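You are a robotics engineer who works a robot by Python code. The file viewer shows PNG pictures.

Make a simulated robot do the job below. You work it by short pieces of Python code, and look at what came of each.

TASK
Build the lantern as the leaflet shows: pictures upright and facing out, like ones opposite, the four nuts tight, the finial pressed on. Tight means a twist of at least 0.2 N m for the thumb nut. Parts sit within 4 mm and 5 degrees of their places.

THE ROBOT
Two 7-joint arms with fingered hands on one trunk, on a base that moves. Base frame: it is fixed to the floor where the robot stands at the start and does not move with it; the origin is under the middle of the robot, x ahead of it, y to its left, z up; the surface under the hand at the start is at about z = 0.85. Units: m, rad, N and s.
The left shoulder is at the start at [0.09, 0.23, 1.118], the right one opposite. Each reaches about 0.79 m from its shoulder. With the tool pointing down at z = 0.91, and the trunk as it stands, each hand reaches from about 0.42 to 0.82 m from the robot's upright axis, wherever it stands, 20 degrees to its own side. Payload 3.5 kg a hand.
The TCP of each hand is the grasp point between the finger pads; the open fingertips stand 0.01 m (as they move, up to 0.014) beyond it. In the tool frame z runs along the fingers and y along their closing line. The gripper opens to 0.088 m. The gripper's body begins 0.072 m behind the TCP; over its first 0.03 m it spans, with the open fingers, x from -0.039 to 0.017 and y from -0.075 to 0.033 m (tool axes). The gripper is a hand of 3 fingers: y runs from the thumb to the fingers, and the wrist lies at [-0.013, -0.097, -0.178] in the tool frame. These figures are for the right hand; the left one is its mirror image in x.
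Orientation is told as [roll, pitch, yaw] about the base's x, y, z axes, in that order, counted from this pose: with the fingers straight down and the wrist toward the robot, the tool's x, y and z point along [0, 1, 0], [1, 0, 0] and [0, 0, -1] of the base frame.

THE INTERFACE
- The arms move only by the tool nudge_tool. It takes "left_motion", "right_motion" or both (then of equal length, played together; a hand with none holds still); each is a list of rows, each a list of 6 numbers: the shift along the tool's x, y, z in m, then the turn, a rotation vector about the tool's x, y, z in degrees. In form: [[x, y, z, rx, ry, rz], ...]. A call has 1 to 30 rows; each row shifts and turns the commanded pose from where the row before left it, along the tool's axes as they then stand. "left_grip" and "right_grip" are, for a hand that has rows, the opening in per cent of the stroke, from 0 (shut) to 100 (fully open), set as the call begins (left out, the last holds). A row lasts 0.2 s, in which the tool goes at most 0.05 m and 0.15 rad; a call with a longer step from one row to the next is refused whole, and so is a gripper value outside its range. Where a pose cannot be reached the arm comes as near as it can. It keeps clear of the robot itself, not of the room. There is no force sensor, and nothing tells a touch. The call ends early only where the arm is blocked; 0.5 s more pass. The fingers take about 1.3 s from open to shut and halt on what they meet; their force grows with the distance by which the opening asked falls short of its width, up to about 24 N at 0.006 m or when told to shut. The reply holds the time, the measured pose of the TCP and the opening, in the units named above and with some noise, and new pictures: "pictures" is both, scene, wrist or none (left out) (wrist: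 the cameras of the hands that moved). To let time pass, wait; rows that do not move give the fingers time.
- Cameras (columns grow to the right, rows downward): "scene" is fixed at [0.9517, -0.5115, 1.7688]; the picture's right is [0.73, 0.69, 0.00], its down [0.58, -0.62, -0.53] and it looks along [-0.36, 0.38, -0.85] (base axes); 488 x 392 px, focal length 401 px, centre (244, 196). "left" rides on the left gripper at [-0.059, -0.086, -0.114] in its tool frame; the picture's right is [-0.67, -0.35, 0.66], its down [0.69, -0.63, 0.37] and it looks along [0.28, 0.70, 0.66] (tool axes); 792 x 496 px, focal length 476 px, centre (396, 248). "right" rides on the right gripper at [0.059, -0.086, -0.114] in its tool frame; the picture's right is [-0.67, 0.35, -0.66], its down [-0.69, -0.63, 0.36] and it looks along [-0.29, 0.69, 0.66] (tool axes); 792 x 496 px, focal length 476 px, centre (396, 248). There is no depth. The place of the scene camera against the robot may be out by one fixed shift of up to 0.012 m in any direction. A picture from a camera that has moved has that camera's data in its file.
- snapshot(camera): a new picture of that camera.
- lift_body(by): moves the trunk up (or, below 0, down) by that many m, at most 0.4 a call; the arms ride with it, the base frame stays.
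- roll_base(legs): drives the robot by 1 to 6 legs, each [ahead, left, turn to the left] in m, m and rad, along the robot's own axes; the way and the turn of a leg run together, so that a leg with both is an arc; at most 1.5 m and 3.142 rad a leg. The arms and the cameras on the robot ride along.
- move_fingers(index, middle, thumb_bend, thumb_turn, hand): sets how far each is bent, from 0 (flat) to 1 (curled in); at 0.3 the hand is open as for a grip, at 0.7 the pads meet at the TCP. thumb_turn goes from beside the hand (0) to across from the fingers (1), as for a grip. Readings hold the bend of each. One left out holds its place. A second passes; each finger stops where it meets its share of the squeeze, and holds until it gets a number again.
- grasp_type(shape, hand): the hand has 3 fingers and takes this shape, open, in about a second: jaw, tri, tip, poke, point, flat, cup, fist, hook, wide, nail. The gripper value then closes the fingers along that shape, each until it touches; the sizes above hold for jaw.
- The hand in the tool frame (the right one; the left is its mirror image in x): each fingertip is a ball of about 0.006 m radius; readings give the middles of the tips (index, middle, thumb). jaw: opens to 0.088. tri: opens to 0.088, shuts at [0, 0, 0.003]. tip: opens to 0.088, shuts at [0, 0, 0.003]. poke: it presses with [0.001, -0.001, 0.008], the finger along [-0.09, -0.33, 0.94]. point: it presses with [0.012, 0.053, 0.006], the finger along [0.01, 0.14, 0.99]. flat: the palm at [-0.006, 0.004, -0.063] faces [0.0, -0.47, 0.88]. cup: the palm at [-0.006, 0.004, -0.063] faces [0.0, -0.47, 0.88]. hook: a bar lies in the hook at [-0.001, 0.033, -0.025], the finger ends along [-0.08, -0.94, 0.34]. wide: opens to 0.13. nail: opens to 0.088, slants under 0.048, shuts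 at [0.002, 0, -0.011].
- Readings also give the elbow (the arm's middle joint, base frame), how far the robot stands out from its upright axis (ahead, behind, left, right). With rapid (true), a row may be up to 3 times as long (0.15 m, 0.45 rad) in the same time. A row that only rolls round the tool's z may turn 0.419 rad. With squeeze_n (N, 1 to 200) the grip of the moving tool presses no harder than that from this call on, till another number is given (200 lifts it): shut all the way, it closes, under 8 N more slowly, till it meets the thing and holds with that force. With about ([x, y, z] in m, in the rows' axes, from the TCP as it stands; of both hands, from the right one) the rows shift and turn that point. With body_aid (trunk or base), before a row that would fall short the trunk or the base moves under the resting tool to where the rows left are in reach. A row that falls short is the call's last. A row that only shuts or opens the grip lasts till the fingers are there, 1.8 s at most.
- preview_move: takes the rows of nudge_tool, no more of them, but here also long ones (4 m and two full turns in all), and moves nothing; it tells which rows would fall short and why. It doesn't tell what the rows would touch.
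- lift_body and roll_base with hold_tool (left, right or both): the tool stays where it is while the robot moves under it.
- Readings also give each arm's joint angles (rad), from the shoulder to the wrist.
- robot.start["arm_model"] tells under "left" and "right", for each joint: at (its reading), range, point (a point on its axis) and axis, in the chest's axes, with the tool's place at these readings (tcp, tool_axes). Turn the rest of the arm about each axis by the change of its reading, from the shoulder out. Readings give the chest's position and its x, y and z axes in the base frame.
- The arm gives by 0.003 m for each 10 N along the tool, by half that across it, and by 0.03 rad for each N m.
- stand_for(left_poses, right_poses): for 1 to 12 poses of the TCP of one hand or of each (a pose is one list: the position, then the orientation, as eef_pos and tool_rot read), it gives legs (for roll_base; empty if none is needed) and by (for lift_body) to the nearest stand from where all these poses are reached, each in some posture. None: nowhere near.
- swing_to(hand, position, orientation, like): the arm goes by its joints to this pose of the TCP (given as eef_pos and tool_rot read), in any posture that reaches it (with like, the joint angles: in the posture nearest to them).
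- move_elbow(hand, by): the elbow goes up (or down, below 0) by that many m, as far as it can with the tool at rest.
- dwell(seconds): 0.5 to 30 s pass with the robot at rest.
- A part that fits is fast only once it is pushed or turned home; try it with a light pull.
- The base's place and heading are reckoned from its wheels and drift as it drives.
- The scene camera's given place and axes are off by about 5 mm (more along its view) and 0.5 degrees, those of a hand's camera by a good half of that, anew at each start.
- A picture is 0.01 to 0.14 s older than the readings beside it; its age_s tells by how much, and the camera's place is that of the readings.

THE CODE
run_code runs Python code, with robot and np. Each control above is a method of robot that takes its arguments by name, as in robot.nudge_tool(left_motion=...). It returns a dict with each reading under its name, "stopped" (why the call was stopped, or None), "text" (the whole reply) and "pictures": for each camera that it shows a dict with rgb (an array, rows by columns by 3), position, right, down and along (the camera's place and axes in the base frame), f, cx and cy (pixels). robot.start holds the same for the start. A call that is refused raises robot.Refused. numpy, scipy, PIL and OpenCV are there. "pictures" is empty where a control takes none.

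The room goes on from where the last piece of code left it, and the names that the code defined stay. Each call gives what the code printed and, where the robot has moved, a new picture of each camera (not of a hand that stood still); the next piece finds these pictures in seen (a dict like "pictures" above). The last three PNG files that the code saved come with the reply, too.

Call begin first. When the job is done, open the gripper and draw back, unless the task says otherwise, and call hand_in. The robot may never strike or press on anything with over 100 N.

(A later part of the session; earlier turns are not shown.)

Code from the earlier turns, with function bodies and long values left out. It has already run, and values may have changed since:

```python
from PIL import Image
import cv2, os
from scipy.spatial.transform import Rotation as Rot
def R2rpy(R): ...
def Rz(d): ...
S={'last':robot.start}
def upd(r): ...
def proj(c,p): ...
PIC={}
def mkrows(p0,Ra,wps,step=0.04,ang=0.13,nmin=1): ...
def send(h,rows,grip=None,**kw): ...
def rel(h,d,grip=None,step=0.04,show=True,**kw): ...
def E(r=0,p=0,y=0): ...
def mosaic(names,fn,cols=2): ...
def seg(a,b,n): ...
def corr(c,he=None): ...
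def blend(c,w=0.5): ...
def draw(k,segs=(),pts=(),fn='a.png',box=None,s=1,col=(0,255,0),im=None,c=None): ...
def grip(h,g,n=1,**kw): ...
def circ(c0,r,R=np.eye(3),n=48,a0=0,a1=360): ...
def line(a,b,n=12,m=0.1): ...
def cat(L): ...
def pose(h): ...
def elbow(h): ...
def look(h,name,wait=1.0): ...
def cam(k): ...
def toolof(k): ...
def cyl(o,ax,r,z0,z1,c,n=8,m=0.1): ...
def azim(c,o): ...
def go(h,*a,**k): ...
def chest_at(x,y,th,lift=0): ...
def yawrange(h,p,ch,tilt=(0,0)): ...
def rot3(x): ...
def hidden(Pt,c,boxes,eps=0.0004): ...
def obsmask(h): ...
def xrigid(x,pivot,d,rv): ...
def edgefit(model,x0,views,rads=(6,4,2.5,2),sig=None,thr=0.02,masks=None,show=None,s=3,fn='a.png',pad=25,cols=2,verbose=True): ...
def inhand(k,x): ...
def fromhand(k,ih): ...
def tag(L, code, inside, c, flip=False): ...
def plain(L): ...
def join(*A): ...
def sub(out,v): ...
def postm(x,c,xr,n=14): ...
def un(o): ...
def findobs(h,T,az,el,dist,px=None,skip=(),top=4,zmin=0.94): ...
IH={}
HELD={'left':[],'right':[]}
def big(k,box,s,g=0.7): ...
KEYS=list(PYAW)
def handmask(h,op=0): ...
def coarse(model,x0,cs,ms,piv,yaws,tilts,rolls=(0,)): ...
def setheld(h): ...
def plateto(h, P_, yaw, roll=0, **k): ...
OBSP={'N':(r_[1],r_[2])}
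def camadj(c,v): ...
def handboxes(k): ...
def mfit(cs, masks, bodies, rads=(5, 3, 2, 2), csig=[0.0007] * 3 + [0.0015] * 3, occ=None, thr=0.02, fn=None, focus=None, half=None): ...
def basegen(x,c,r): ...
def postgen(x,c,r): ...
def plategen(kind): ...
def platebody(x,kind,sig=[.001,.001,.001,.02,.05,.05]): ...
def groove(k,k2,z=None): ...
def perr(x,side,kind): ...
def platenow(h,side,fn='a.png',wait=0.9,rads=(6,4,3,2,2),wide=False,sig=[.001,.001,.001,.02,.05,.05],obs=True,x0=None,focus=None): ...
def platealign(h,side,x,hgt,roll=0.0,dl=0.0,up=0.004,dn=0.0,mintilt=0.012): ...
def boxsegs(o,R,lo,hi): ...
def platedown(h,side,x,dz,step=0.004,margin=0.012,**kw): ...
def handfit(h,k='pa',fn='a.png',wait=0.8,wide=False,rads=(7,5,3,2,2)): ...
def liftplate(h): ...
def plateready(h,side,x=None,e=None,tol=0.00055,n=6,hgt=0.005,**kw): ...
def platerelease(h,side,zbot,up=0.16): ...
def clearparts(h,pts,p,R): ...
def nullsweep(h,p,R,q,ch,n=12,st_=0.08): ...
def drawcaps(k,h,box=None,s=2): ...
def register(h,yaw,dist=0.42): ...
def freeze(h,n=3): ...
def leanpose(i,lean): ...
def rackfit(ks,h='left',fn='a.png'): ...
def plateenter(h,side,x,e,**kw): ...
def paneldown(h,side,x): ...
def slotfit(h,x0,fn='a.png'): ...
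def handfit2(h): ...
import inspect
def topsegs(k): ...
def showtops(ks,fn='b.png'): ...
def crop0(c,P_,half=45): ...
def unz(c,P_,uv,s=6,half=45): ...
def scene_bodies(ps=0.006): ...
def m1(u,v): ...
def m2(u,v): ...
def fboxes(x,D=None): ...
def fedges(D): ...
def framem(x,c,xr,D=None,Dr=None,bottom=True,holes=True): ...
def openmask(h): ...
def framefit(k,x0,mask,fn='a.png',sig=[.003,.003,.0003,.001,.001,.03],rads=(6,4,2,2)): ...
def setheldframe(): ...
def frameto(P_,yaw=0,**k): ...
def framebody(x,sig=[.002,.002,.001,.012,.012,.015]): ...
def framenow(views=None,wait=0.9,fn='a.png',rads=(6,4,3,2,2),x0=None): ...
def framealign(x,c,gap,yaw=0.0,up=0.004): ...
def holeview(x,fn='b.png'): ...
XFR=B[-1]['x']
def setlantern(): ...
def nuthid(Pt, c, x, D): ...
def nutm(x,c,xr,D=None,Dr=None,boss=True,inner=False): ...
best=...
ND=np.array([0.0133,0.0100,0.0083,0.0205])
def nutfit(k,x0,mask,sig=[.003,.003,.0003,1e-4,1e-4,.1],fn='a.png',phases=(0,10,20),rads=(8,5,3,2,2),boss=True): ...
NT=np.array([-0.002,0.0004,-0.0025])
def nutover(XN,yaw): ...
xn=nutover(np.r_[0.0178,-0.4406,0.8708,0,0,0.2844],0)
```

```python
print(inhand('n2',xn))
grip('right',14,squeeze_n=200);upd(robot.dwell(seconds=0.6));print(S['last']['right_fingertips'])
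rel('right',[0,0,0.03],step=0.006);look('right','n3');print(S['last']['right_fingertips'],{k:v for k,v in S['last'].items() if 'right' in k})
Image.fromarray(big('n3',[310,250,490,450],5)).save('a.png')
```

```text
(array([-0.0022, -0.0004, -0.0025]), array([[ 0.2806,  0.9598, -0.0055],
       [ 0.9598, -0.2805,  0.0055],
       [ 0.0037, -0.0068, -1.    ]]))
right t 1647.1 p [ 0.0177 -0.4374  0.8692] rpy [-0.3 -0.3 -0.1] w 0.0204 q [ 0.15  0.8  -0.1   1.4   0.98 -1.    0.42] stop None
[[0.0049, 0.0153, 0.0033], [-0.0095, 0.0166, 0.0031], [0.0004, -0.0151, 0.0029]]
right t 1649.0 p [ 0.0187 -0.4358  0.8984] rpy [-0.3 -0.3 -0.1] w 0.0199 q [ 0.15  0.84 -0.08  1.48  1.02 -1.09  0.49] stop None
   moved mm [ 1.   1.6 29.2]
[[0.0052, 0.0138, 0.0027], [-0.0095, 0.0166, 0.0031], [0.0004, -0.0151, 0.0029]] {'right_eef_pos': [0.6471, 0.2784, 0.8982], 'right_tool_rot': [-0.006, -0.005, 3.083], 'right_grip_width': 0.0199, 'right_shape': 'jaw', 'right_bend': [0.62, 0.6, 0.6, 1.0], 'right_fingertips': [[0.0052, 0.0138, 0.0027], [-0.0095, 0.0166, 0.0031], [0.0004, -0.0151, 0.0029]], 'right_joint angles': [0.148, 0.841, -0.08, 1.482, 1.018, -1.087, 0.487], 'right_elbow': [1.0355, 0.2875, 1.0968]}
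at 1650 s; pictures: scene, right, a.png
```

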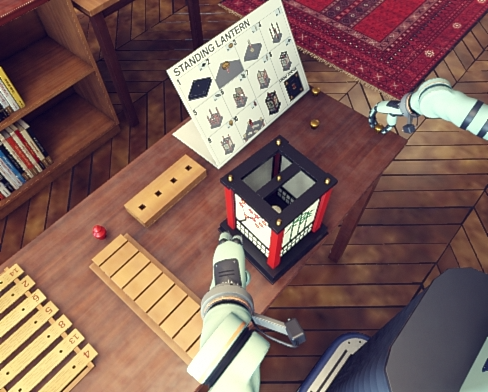

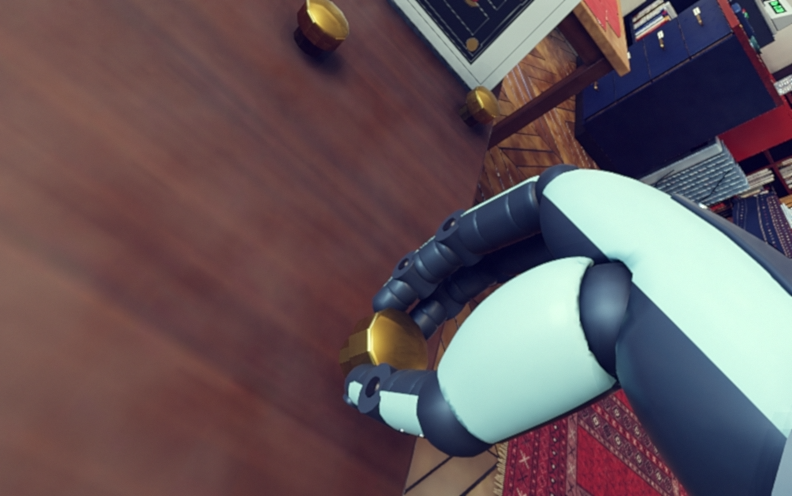

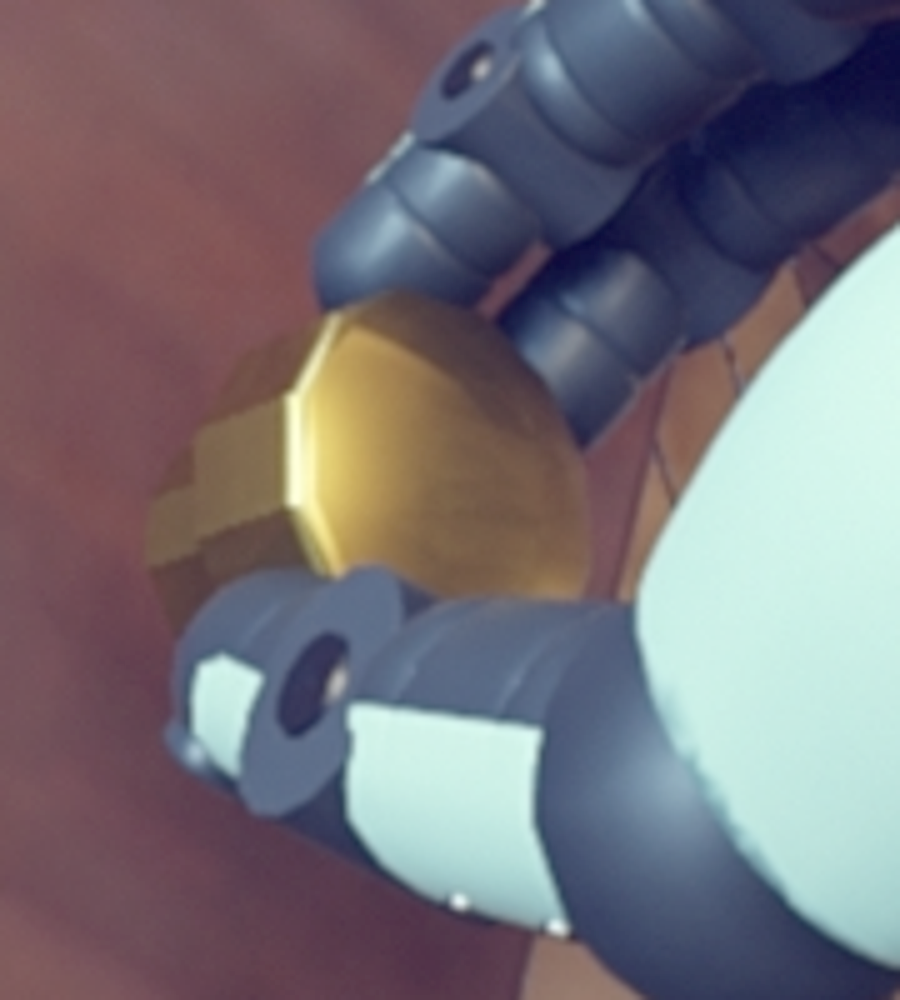

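```python
def nutmask():
    m=np.ones((496,792),np.uint8)*255
    pl=np.array([(338,380),(358,360),(388,360),(398,366),(433,366),(437,345),(460,305),(500,270),(470,300),(437,325),(440,280),(400,285),(372,300),(395,255),(450,205),(540,160),(640,165),(792,260),(792,496),(430,496),(338,415)])
    cv2.fillPoly(m,[pl],0);return m
NM=nutmask()
x0=fromhand('n3',inhand('n2',xn));x=nutfit('n3',x0,NM,sig=[.002,.002,.001,.05,.05,.1],phases=(0,));IH['right']=inhand('n3',x);print(IH['right'],np.degrees(x[3:]))
def nutto(P_,yaw,**k):
    # nut top centre to P_, nut axis vertical, hand yaw about as given
    o,Ri=IH['right'];R=E(0,0,yaw);Q=Rot.align_vectors([[0,0,1]],[R@Ri[:,2]])[0].as_matrix();Rt=Q@R
    return go('right',np.array(P_)-Rt@o,Rt,**k)
HELD['right']=[(np.array([-0.002,0,0]),np.array([-0.002,0,0.008]),0.012)]
p,R=pose('right');go('right',[0.0,-0.40,1.16],E(0,0,20),show=False)
K=(-0.07,0.07)
for az,el in ((100,15),(120,15),(140,15)):
    print(az);r_=findobs('left',[*K,1.097],az,el,0.24,px=(600,170),top=3)
```

```text
fit [ 0.0173 -0.4392  0.9023  0.0134 -0.0006  0.2286] sd [0.51 0.3  0.6  7.23 9.11 9.51] n [40] med res 0.23
(array([-0.0021, -0.0007, -0.0037]), array([[ 0.2292,  0.9732, -0.0191],
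       [ 0.9734, -0.2292,  0.0045],
       [-0.    , -0.0196, -0.9998]])) [ 0.766  -0.0328 13.0994]
100
1.23 [-0.099  0.187  1.054] [-77.  19. -24.] (600, 170) (0.15, 'palm', 'lantern') 0.084
1.21 [-0.08   0.19   1.054] [-69.   7. -26.] (600, 170) (0.148, 'palm', 'lantern') 0.08
1.18 [-0.062  0.192  1.059] [-60.  -5. -29.] (600, 170) (0.145, 'palm', 'lantern') 0.073
120
1.37 [-0.124  0.177  1.054] [-71.   9.  -5.] (600, 170) (0.148, 'palm', 'lantern') 0.084
1.36 [-0.107  0.186  1.058] [-62.  -3.  -8.] (600, 170) (0.15, 'palm', 'lantern') 0.085
1.33 [-0.092  0.192  1.066] [-52. -14. -14.] (600, 170) (0.152, 'palm', 'lantern') 0.083
140
1.44 [-0.099  0.179  1.158] [ 34. -35. -62.] (600, 170) (0.158, 'palm', 'lantern') 0.1
1.43 [-0.098  0.187  1.14 ] [ 17. -38. -48.] (600, 170) (0.157, 'palm', 'lantern') 0.098
1.42 [-0.101  0.191  1.122] [ -2. -38. -32.] (600, 170) (0.155, 'palm', 'lantern') 0.095
at 1653 s; pictures: scene, right, a.png
```

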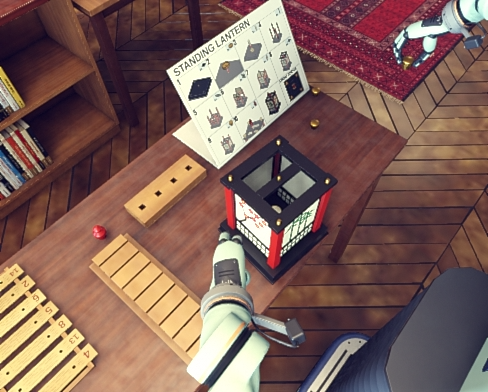

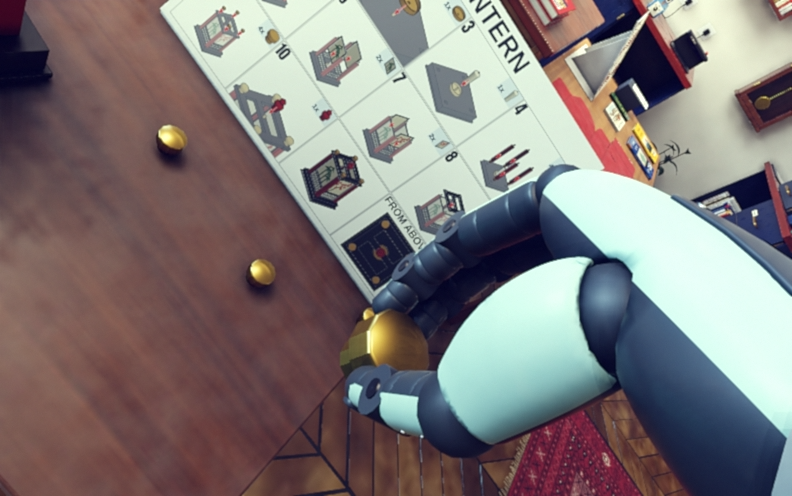

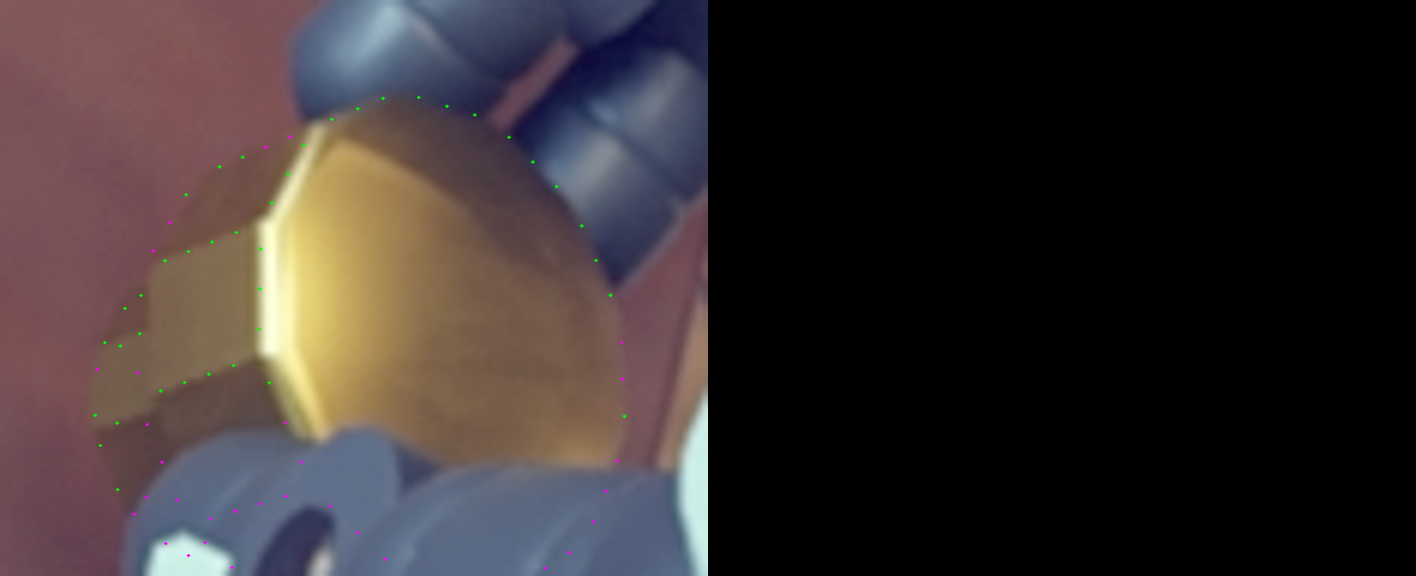

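```python
nutto([-0.07,-0.05,1.16],60,step=0.03)
nutto([K[0],K[1],1.0925+0.0205+0.02],90,step=0.02,margin=0.005)
r_=findobs('left',[*K,1.10],140,15,0.25,px=(600,170),top=4)
i=int(np.argmin([abs(np.degrees(R2rpy(r[2]))[0]) for r in r_[:4]]));go('left',r_[i][1],r_[i][2]);OBSP[K]=(r_[i][1],r_[i][2])
print(elbow('right'))
```

```text
right t 1657.0 p [-0.073  -0.0471  1.1582] rpy [-1.3 -0.3 60.1] w 0.0198 q [ 0.97  0.78 -0.6   2.08  1.71 -1.74  0.83] stop None
   err mm [-1.7  1.3  1.9] deg [-0.  -0.2  0.1] clear (0.042, 'held', 'lantern')
right t 1660.1 p [-0.0706  0.0699  1.1286] rpy [-1.1 -0.6 90.2] w 0.0194 q [ 1.08  0.41 -0.68  1.66  1.79 -1.71  0.24] stop None
   err mm [ 1.4 -0.8 -0.7] deg [0.3 0.  0.2] clear (0.014, 'held', 'lantern')
1.36 [-0.133  0.189  1.078] [-47. -19.   3.] (600, 170) (0.125, 'palm', 'other') 0.067
1.34 [-0.123  0.195  1.092] [-34. -28.  -6.] (600, 170) (0.121, 'palm', 'other') 0.059
1.33 [-0.145  0.178  1.067] [-57.  -8.   9.] (600, 170) (0.13, 'palm', 'other') 0.076
1.29 [-0.158  0.166  1.061] [-66.   3.  13.] (600, 170) (0.136, 'palm', 'other') 0.085
left t 1661.4 p [-0.1251  0.1979  1.0926] rpy [-34.2 -27.8  -6.2] w 0.0203 q [ 0.24  1.29 -0.56  2.29  0.58 -0.35  1.32] stop None
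   err mm [-2.6  2.6  0.1] deg [ 0.1  0.  -0. ] clear (0.112, 'palm', 'other')
[-0.1663 -0.2718  1.182 ]
at 1661 s; pictures: scene, right, left
```

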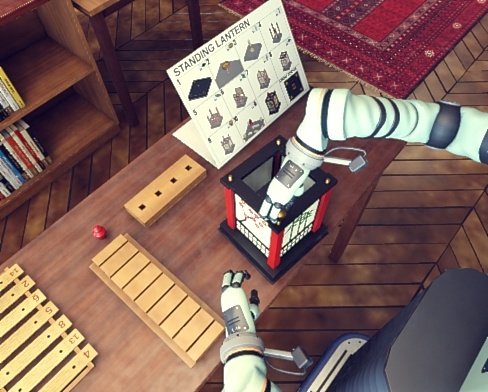

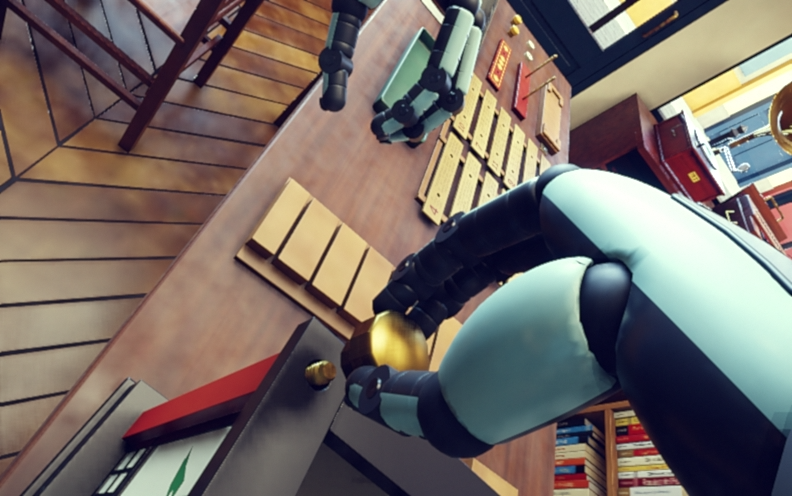

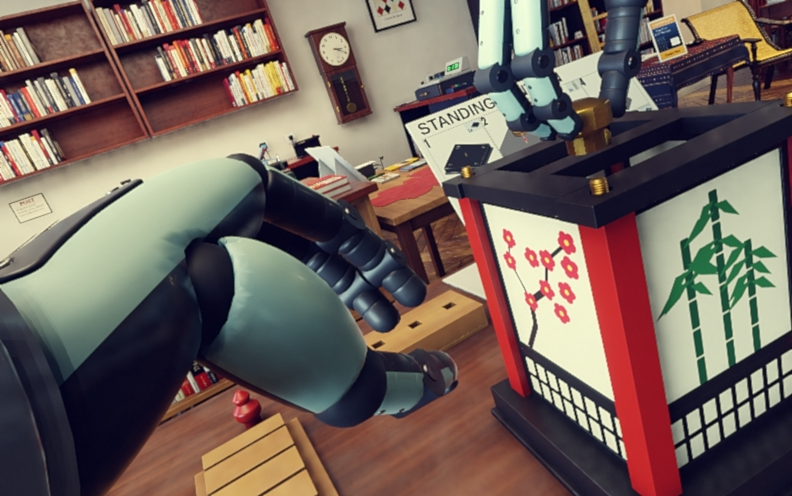

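```python
def studm(x,c,r=None,zf=0.0048):
    o=x[:3];ax=np.array([0,0,1.]);az=azim(c,o[:2])
    L=cyl(o,ax,0.0039,-zf,-0.0012,c,n=5)+[circ(o,0.003,n=8,a0=az+110,a1=az+265)]
    return join(tag(L,4,o-[0,0,0.002],c))
def fingerboxes(k):
    p,R=toolof(k);out=[]
    for t in PIC[k]['tips']:
        t=np.array(t);s=np.sign(t[1]);out.append((p,R,t+[-0.0075,-0.006 if s>0 else -0.012,-0.035],t+[0.0075,0.012 if s>0 else 0.006,0.0065]))
    return out
def nutboxes(x):
    R=rot3(x[3:6]);return [(x[:3],R@Rz(a),[-0.0125,-0.0055,-0.0095],[0.0125,0.0055,0]) for a in (0,45,90,135)]+[(x[:3],R@Rz(a),[-0.0077,-0.0033,-0.0203],[0.0077,0.0033,0]) for a in (0,45,90,135)]
def nutgen(x,c,r):
    out=nutm(x,c,x,inner=True);return out
STUD={k:np.r_[k[0],k[1],1.0927,0,0,0] for k in KEYS}
def nutnow(K,wait=0.9,fn='a.png',rads=(6,4,3,2,2),x0=None,stud=True,sig=[.001,.001,.001,.03,.03,.1],mask=None,show=True):
    global XFR
    look('right','pa',wait);look('left','pb',0)
    x0=fromhand('pa',IH['right']) if x0 is None else x0
    B=scene_bodies(0.004)+[framebody(XFR,[.001,.001,.0003,.002,.002,.008])];B[-1]['gen']=lambda x,c,r:framem(x,c,x,holes=False)
    for b in B[1:5]: b['gen']=lambda x,c,r:join(un(postm(x,c,x,n=22)))
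    nb=dict(name='nut',x=x0,gen=nutgen,piv=lambda x:x[:3]-[0,0,0.005],sig=np.array(sig),box=lambda x:[],eps=0.0003)
    sb=dict(name='stud',x=STUD[K].copy(),gen=(lambda x,c,r:(lambda o:sub(o,~hidden(o[0],c,nutboxes(nb['x']))))(studm(x,c))) if stud else (lambda x,c,r:None),piv=lambda x:x[:3],sig=np.array([.001,.001,.0005,1e-5,1e-5,1e-5]),box=lambda x:[],w=2.)
    B+=[sb,nb]
    mfit([cam('pa'),cam('pb')],[NM if mask is None else mask,obsmask('left')],B,rads=rads,occ=[[],handboxes('pa')[1:]+fingerboxes('pa')],fn=fn,focus=[[K[0]+a*0.008,K[1]+b*0.008,z] for a in (-1,1) for b in (-1,1) for z in (1.087,x0[2])])
    x=nb['x'];dc=S['cacc'][:6];c0=cam('pa')['position'];IH['right']=inhand('pa',xrigid(x,c0+dc[:3],-dc[:3],-dc[3:]));S['B']=B;XFR=B[-3]['x']
    if stud and min(sb['n'])>4: STUD[K]=sb['x']
    bot=x[:3]-rot3(x[3:6])[:,2]*ND[3];e=bot-STUD[K][:3]
    if show: print('nut bottom-stud top',(e*1000).round(1),'over frame',((bot[2]-XFR[2])*1000).round(1),'tilt/yaw',np.degrees(x[3:]).round(1),'n',nb['n'],sb['n'],nb['res'],'ih',(IH['right'][0]*1000).round(1),'stud',STUD[K][:3].round(4),'fr',(XFR[:3]*1000).round(1),np.degrees(XFR[5]).round(1))
    return x,e
PIN={}
x,e=nutnow(K,rads=(8,6,4,3,2,2))
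```

```text
nut bottom-stud top [ 1.6 -0.2 12.4] over frame 21.1 tilt/yaw [ -3.    1.1 105.6] n [45, 19] [9, 13] 0.4 ih [-3.4  1.4 -1.5] stud [-0.07    0.0697  1.096 ] fr [  -0.1   -0.5 1087.4] 0.4
at 1662 s; pictures: scene, a.png
```

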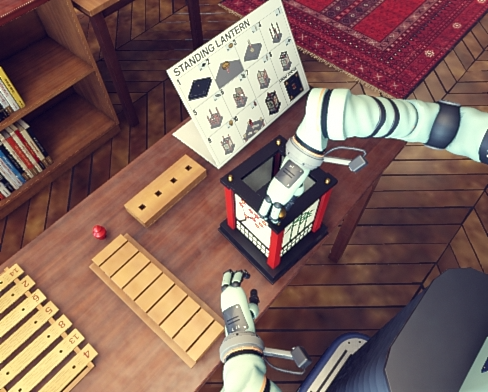

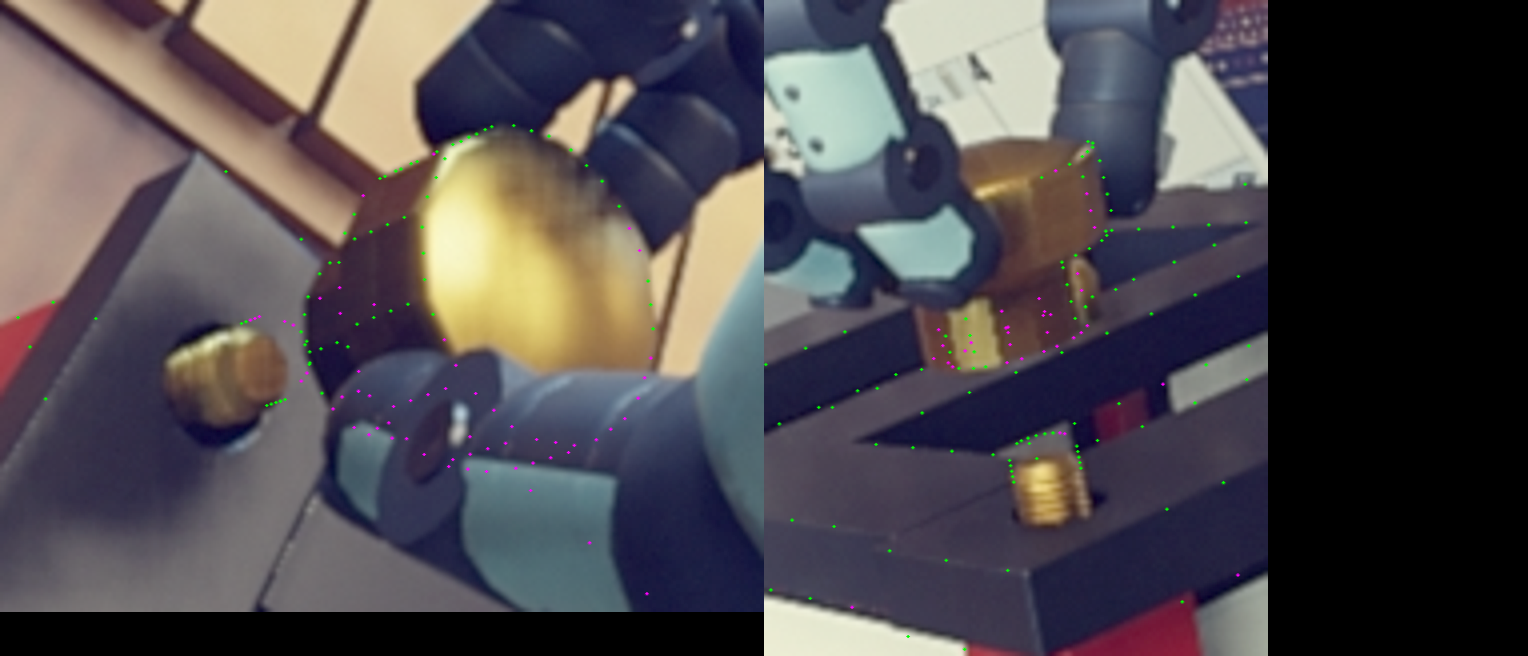

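```python
def camfit(rads=(5,3,2,2),mask=None,fn=None):
    global XFR
    B=scene_bodies(0.004)+[framebody(XFR,[.001,.001,.0003,.002,.002,.008])];B[-1]['gen']=lambda x,c,r:framem(x,c,x,holes=False)
    for b in B[1:5]: b['gen']=lambda x,c,r:join(un(postm(x,c,x,n=22)))
    m=handmask('right') if mask is None else mask
    cs=mfit([cam('pa'),cam('pb')],[m,obsmask('left')],B,rads=rads,occ=[[],handboxes('pa')],fn=fn);XFR=B[-1]['x'];S['B']=B
    return cs
def nutsegs(x):
    o=x[:3];R=rot3(x[3:6]);a=np.radians(np.arange(13)*30);U=np.stack([np.cos(a),np.sin(a),0*a],1);L=[]
    for r,z in ((ND[0],-0.0005),(ND[0],-ND[1]),(ND[2],-ND[3])): L+=[(o+R@(U[i]*r+[0,0,z]),o+R@(U[i+1]*r+[0,0,z])) for i in range(12)]
    return L
def ringsegs(c0,r,n=24): P_=circ(c0,r,n=n)[0];return [(P_[i],P_[(i+1)%n]) for i in range(n)]
def nutshow(cs,x,s_,fn='a.png',s=7,half=55):
    out=[]
    for c in cs:
        u,v=proj(c,(x[:3]+s_[:3])/2-[0,0,0.003]);box=[u-half,v-half,u+half,v+half]
        im=draw(None,fn=None,box=box,s=s,c=c);im=(255*(im/255.)**0.6).astype(np.uint8)
        draw(None,segs=nutsegs(x),fn=None,box=box,s=s,c=c,im=im)
        draw(None,segs=ringsegs(s_[:3],0.003)+ringsegs(s_[:3]-[0,0,0.001],0.004)+ringsegs(np.r_[XFR[:2]+(rot3(XFR[3:6])@[*K,0])[:2],XFR[2]],0.0051),fn=None,box=box,s=s,c=c,im=im,col=(0,255,255));out.append(im)
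    mosaic(out,fn,2)
XFR=np.r_[-0.0002,0.0003,1.0872,0,0,0.006];STUD[K]=np.r_[K,1.0927,0,0,0]
cs=camfit(fn='b.png');print(XFR,S['cacc'],S['B'][-1]['n'])
IH['right']=(np.array([-0.0022,-0.0004,-0.003]),IH['right'][1])
def withcam(x,inv=False):
    dc=S['cacc'][:6];c0=cam('pa')['position']
    return xrigid(x,c0+dc[:3],-dc[:3],-dc[3:]) if inv else xrigid(x,c0,dc[:3],dc[3:])
x=withcam(fromhand('pa',IH['right']));x[3:5]=0;print(x)
nutshow(cs,x,STUD[K])
```

```text
[-0.0003  0.0001  1.0873 -0.0016 -0.0019 -0.0025] [-0.0007  0.0001  0.0006  0.0024 -0.0002 -0.      0.     -0.0003 -0.0001 -0.0006  0.0021 -0.    ] [25, 104]
[-0.0696  0.0689  1.1324  0.      0.      1.843 ]
at 1662 s; pictures: b.png, a.png
```

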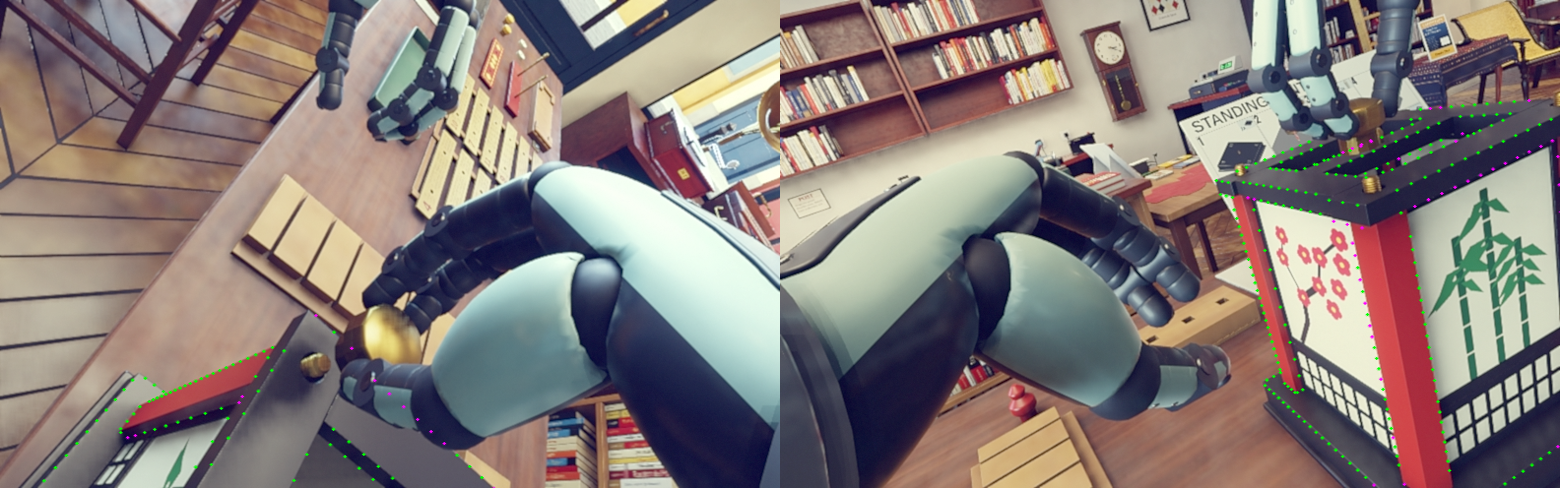

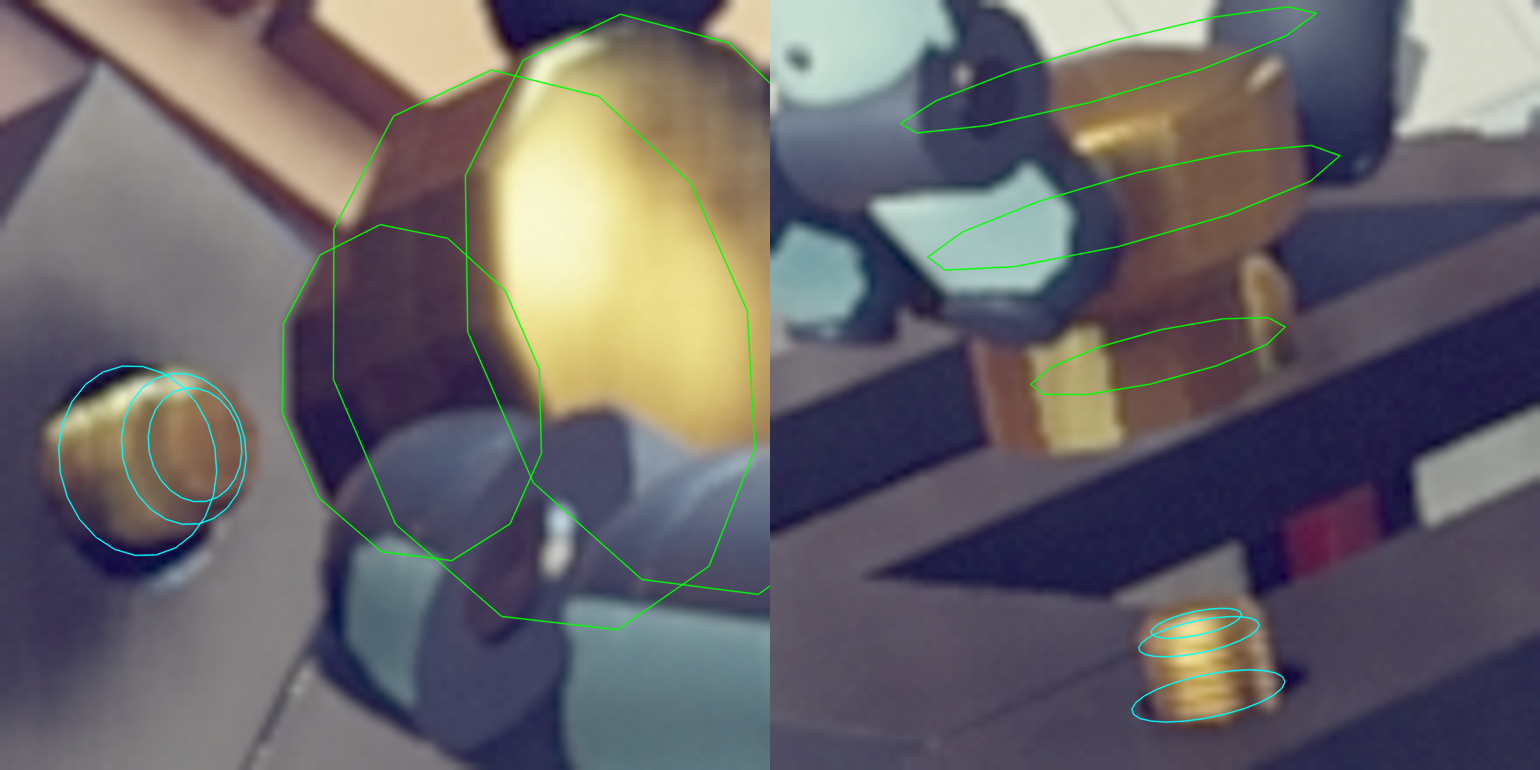

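```python
p,R=toolof('pa');print(p,pose('right')[0],PIC['pa']['tips'],S['last']['right_grip_width'])
c=cs[1];u,v=proj(c,x[:3]);box=[u-70,v-60,u+50,v+60];im=draw(None,fn=None,box=box,s=7,c=c);im=(255*(im/255.)**0.6).astype(np.uint8)
Rc=np.array([c['right'],c['down'],c['along']]).T
for t in PIC['pa']['tips']:
    P_=circ(p+R@t,0.006,Rc,24)[0];draw(None,segs=[(P_[i],P_[(i+1)%24]) for i in range(24)],fn=None,box=box,s=7,c=c,im=im)
im2=big('pa',[320,270,460,410],6,0.6);im3=big('n3',[320,270,460,410],6,0.6)
mosaic([im,im2,im3],'a.png',2);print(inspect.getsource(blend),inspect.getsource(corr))
```

```text
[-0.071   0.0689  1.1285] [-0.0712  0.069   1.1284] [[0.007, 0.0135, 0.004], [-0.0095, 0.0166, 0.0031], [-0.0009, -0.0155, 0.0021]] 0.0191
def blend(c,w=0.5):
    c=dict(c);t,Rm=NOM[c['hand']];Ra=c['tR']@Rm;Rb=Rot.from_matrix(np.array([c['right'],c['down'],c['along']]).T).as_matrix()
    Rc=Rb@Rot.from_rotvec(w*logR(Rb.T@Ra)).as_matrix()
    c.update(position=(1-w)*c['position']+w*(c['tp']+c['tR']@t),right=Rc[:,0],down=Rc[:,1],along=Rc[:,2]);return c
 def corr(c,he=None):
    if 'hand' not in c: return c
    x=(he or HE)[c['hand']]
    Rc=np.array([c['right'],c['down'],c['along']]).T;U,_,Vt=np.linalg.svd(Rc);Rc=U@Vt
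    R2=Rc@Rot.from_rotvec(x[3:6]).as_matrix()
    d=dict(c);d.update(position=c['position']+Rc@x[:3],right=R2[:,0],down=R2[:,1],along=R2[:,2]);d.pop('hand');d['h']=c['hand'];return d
at 1662 s; pictures: a.png
```

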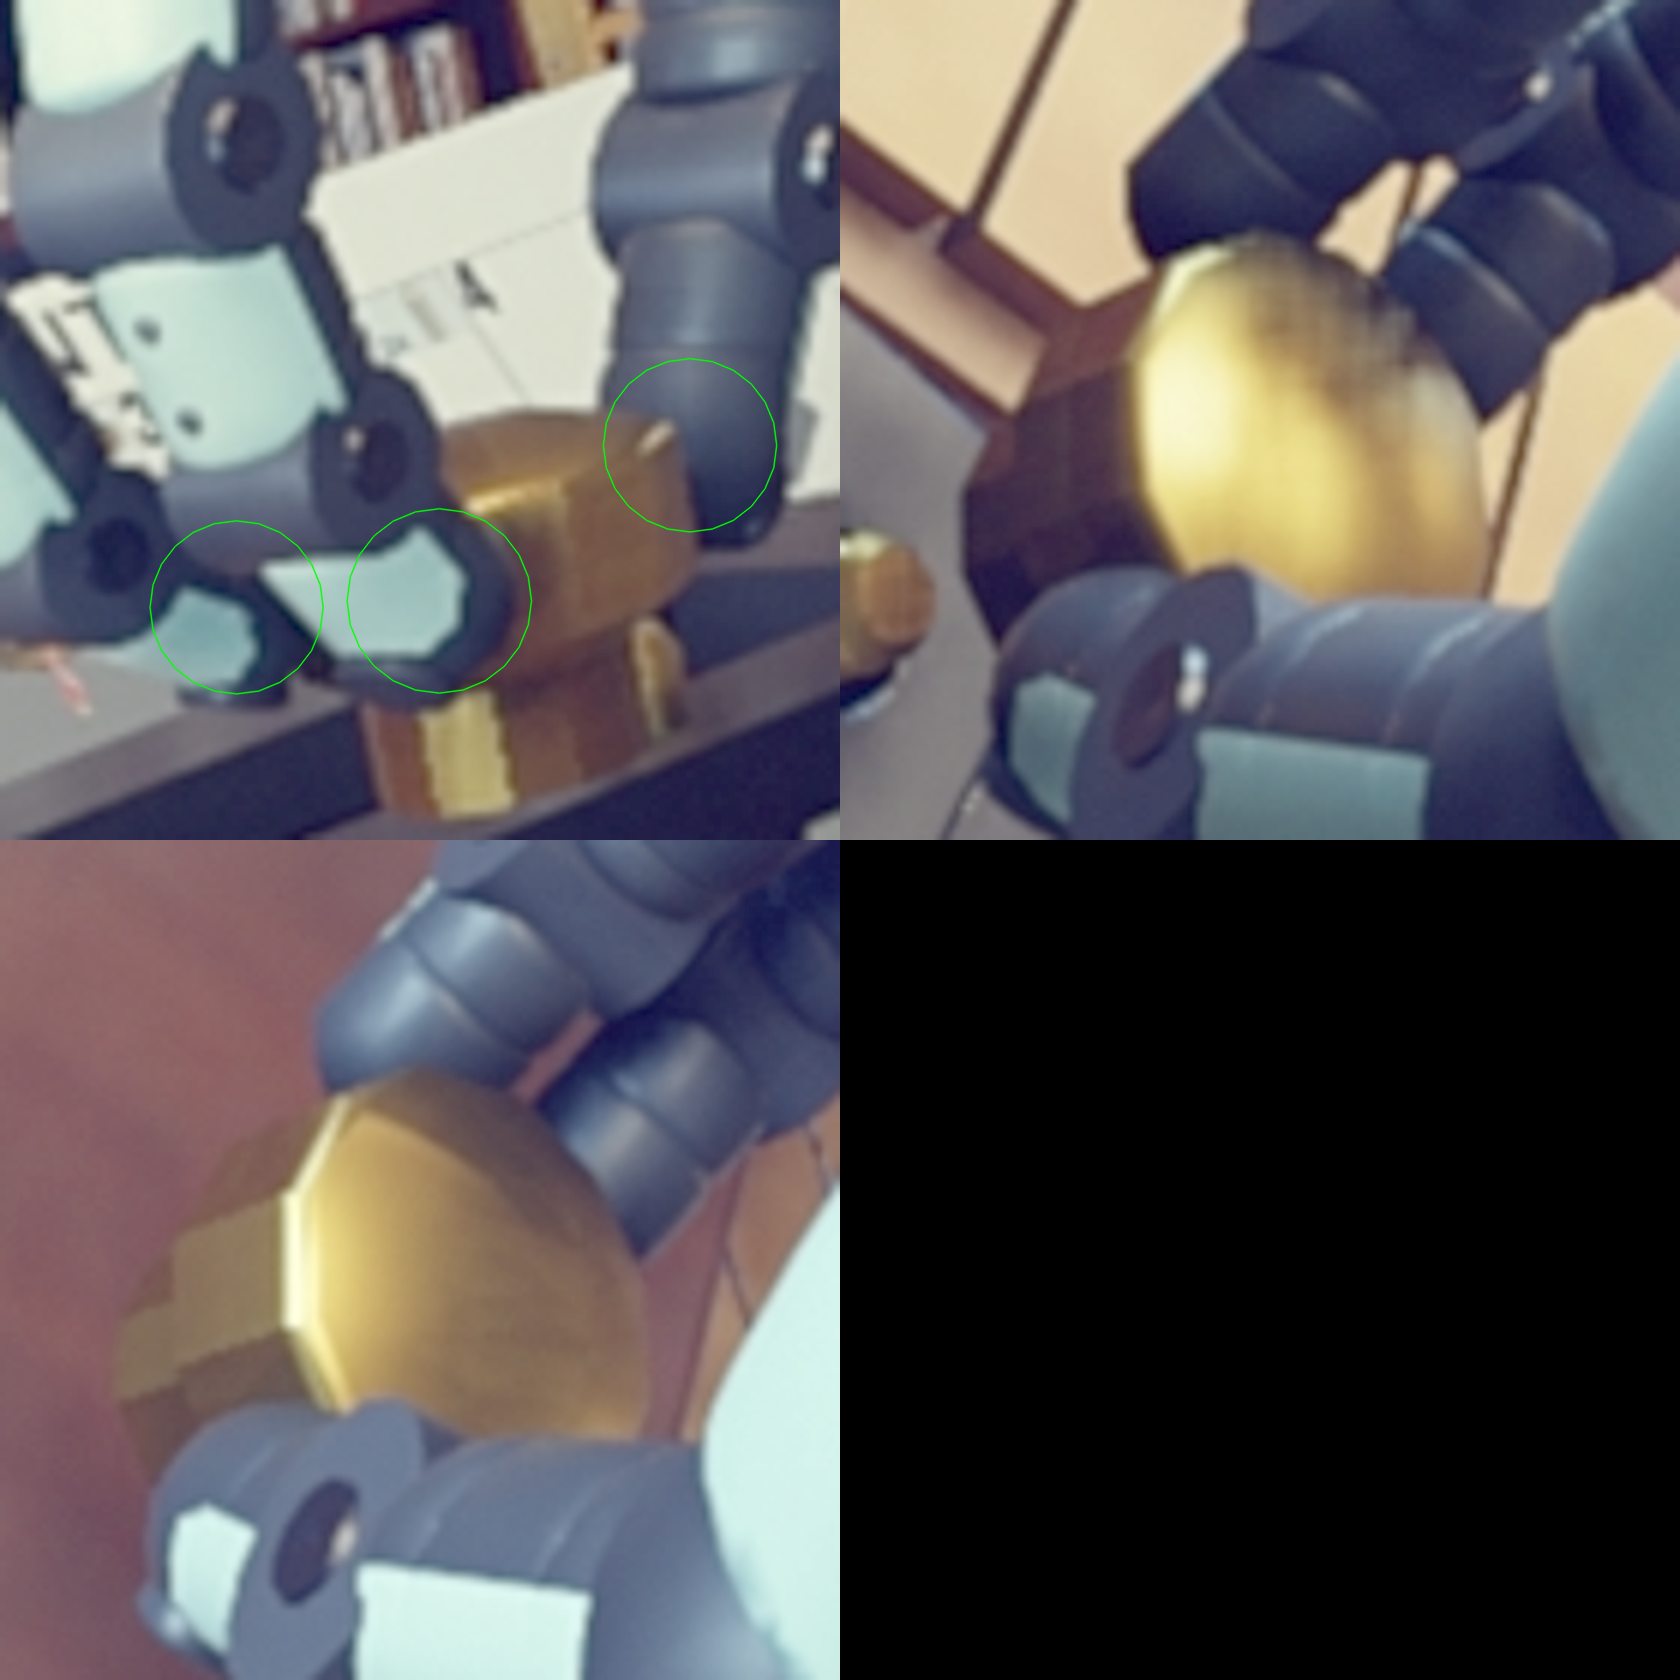

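```python
def fingercaps(k):
    p,R=toolof(k);C=[]
    for t in PIC[k]['tips']:
        t=np.array(t)
        if t[1]>0: a=t+[0,0.010,-0.009];b=t+[0,0.016,-0.032];C+=[(t,a,0.0068),(a,b,0.008)]
        else: a=t+[0,-0.004,-0.02];C+=[(t,a,0.0068),(a,a+[0,-0.004,-0.02],0.009)]
    return [(p+R@a,p+R@b,r) for a,b,r in C]
def caphid(Pt,c,C):
    hid=np.zeros(len(Pt),bool);d=c['position']-Pt;d/=np.linalg.norm(d,axis=1)[:,None]
    for a,b,r in C:
        for q in seg(a,b,6):
            w=q-Pt;t=(w*d).sum(1);hid|=(t>0.001)&((w*w).sum(1)-t*t<r*r)
    return hid
def nut2(cs,x0,sig=[.002,.002,.002,.06,.06,.1],rads=(5,3,2,2),masks=None,fn=None):
    C=fingercaps('pa')
    def m(x,c,xr):
        out=nutm(x,c,xr,inner=True)
        if c.get('h')=='left': return sub(out,~caphid(nutm(xr,c,xr,inner=True)[0],c,C))
        return out
    cs=[dict(c,world=True) for c in cs]
    return edgefit(m,x0,cs,rads=rads,sig=sig,masks=masks or [NM,obsmask('left')],fn=fn,s=7,pad=15,verbose=False)
ray_=x[:3]-cs[0]['position'];ray_/=np.linalg.norm(ray_);out=[]
for d in (0.001,0.003,0.005):
  for tx in (-4,0,4):
    x0=x.copy();x0[:3]+=ray_*d;x0[3]=np.radians(tx);x1=nut2(cs,x0);out.append(((S['res']+0.15)/sum(S['n']),x1));print(d,tx,x1[:3],np.degrees(x1[3:]).round(1),S['n'],S['res'].round(2))
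x=nut2(cs,min(out,key=lambda a:a[0])[1],rads=(2,2),fn='b.png');nutshow(cs,x,STUD[K])
```

```text
0.001 -4 [-0.0688  0.0699  1.1321] [ -2.4   1.4 105.3] [51, 24] 0.33
0.001 0 [-0.0682  0.0709  1.1303] [ -1.3  -0.2 105.4] [49, 34] 0.37
0.001 4 [-0.0683  0.0707  1.1305] [ -0.3  -1.  105.2] [42, 37] 0.46
0.003 -4 [-0.0677  0.0721  1.1292] [ -4.5   0.7 106. ] [42, 48] 0.32
0.003 0 [-0.0677  0.0721  1.1292] [ -4.4   0.9 106.1] [47, 52] 0.3
0.003 4 [-0.0682  0.0709  1.1294] [  1.   -0.4 106.4] [37, 52] 0.45
0.005 -4 [-0.0677  0.0721  1.1292] [ -4.5   0.8 106.1] [47, 51] 0.29
0.005 0 [-0.0676  0.0721  1.1291] [ -4.    0.9 106.2] [48, 50] 0.39
0.005 4 [-0.068   0.0712  1.1292] [  1.    0.1 106.1] [40, 47] 0.49
at 1662 s; pictures: b.png, a.png
```

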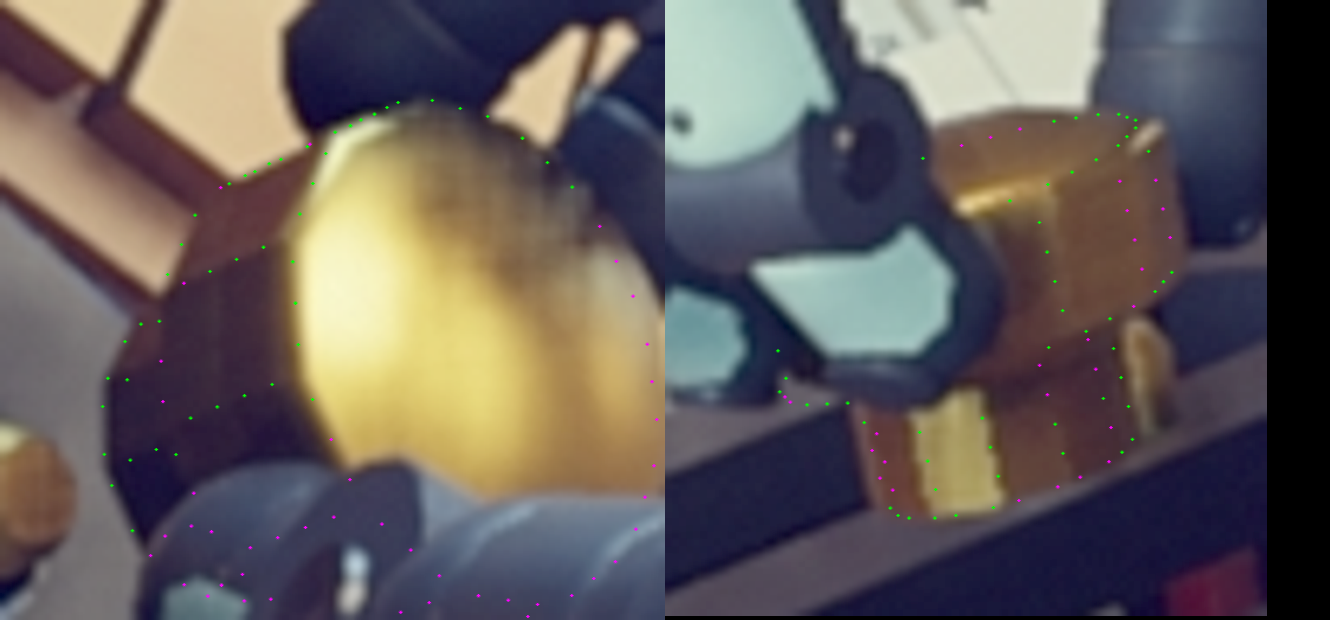

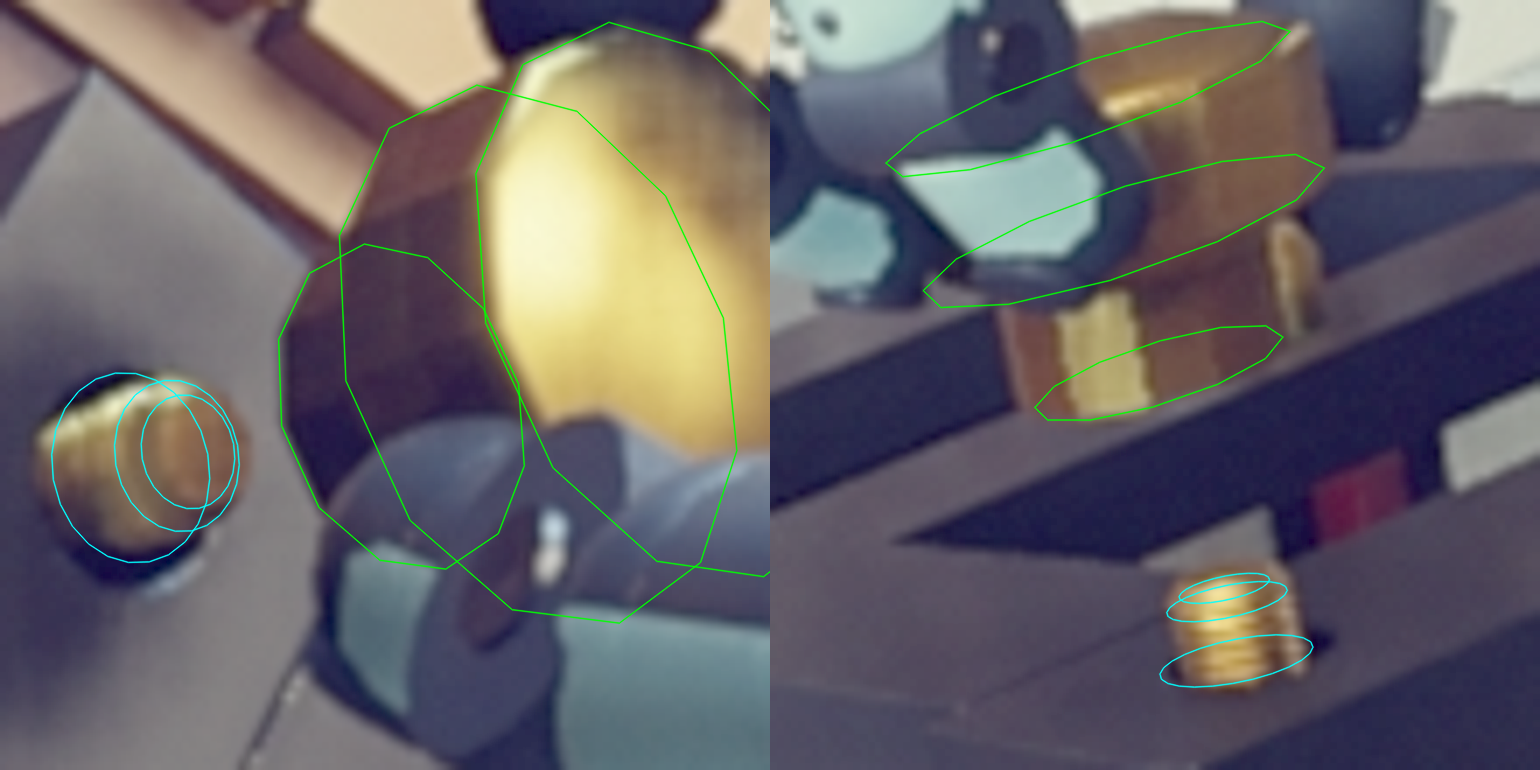

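```python
def nutm(x,c,xr,D=None,Dr=None,boss=True,inner=False):
    D=ND if D is None else D;Dr=D if Dr is None else Dr
    def build(x,D):
        o=x[:3];R=rot3(x[3:6]);v=rot3(xr[3:6]).T@(c['position']-xr[:3]);a=np.radians(np.arange(13)*30);U=np.stack([np.cos(a),np.sin(a),0*a],1);N=U[:-1]+U[1:];N/=np.linalg.norm(N,axis=1)[:,None];H=[];Bo=[];ch=D[4]
        for L,r,rr,z0,z1 in ((H,D[0],Dr[0],-ch,-D[1]),(Bo,D[2],Dr[2],-D[1],-D[3])):
            f=N@v>rr*0.966;P_=lambda i,z,dr=0:o+R@(U[i]*(r-dr)+[0,0,z])
            for i in range(12):
                if L is H:
                    if N[i]@v-rr+v[2]>0: L.append(line(P_(i,z0),P_(i+1,z0),3,0.2))
                    else: L.append(line(P_(i,0,ch),P_(i+1,0,ch),3,0.2))
                if f[i]: L.append(line(P_(i,z1),P_(i+1,z1),3 if L is H else 2,0.2))
                if f[i]!=f[i-1]: L.append(line(P_(i,z0),P_(i,z1),6,0.15))
                elif inner and f[i]: L.append(line(P_(i,z0),P_(i,z1),4,0.2))
        return H,Bo
    H,Bo=build(x,D);A=[plain(H)]
    if boss:
        b=plain(Bo);k=~nuthid(cat(build(xr,Dr)[1])[0],c,xr,Dr);A.append(tuple(t[k] for t in b))
    return join(*A)
ND=np.array([0.0134,0.0105,0.009,0.021,0.0008])
C=fingercaps('pa');V=[dict(cam('n1'),world=True,i=0),dict(cam('n2'),world=True,i=0),dict(cs[0],world=True,i=1),dict(cs[1],world=True,i=1)]
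def m(z,c,zr):
    i=c['i'];x,xr=z[6*i:6*i+6],zr[6*i:6*i+6];out=nutm(x,c,xr,z[12:],zr[12:],inner=True)
    if c.get('h')=='left': return sub(out,~caphid(nutm(xr,c,xr,zr[12:],zr[12:],inner=True)[0],c,C))
    return out
z0=np.r_[0.0173,-0.4395,0.871,0,0,0.28,-0.068,0.0712,1.1295,0,0,np.radians(106),ND]
z=edgefit(m,z0,V,rads=(4,3,2,2),sig=[.001,.001,.001,1e-4,1e-4,.1,.002,.002,.002,.04,.04,.1,.0005,.0005,.0007,.0007,.0002],masks=[NM,NM,NM,obsmask('left')],s=6,pad=15)
```

```text
fit [ 0.0183 -0.4405  0.8705 -0.     -0.      0.2694 -0.0681  0.071   1.1304 -0.0223 -0.05    1.851   0.0137  0.0104  0.009   0.0216  0.0009] sd [0.19 0.16 0.32 0.1  0.1  4.52 0.09 0.09 0.14 7.41 6.82 8.43 0.05 0.17 0.06 0.19 0.15] n [66, 58, 37, 61] med res 0.24
at 1662 s; pictures: a.png
```

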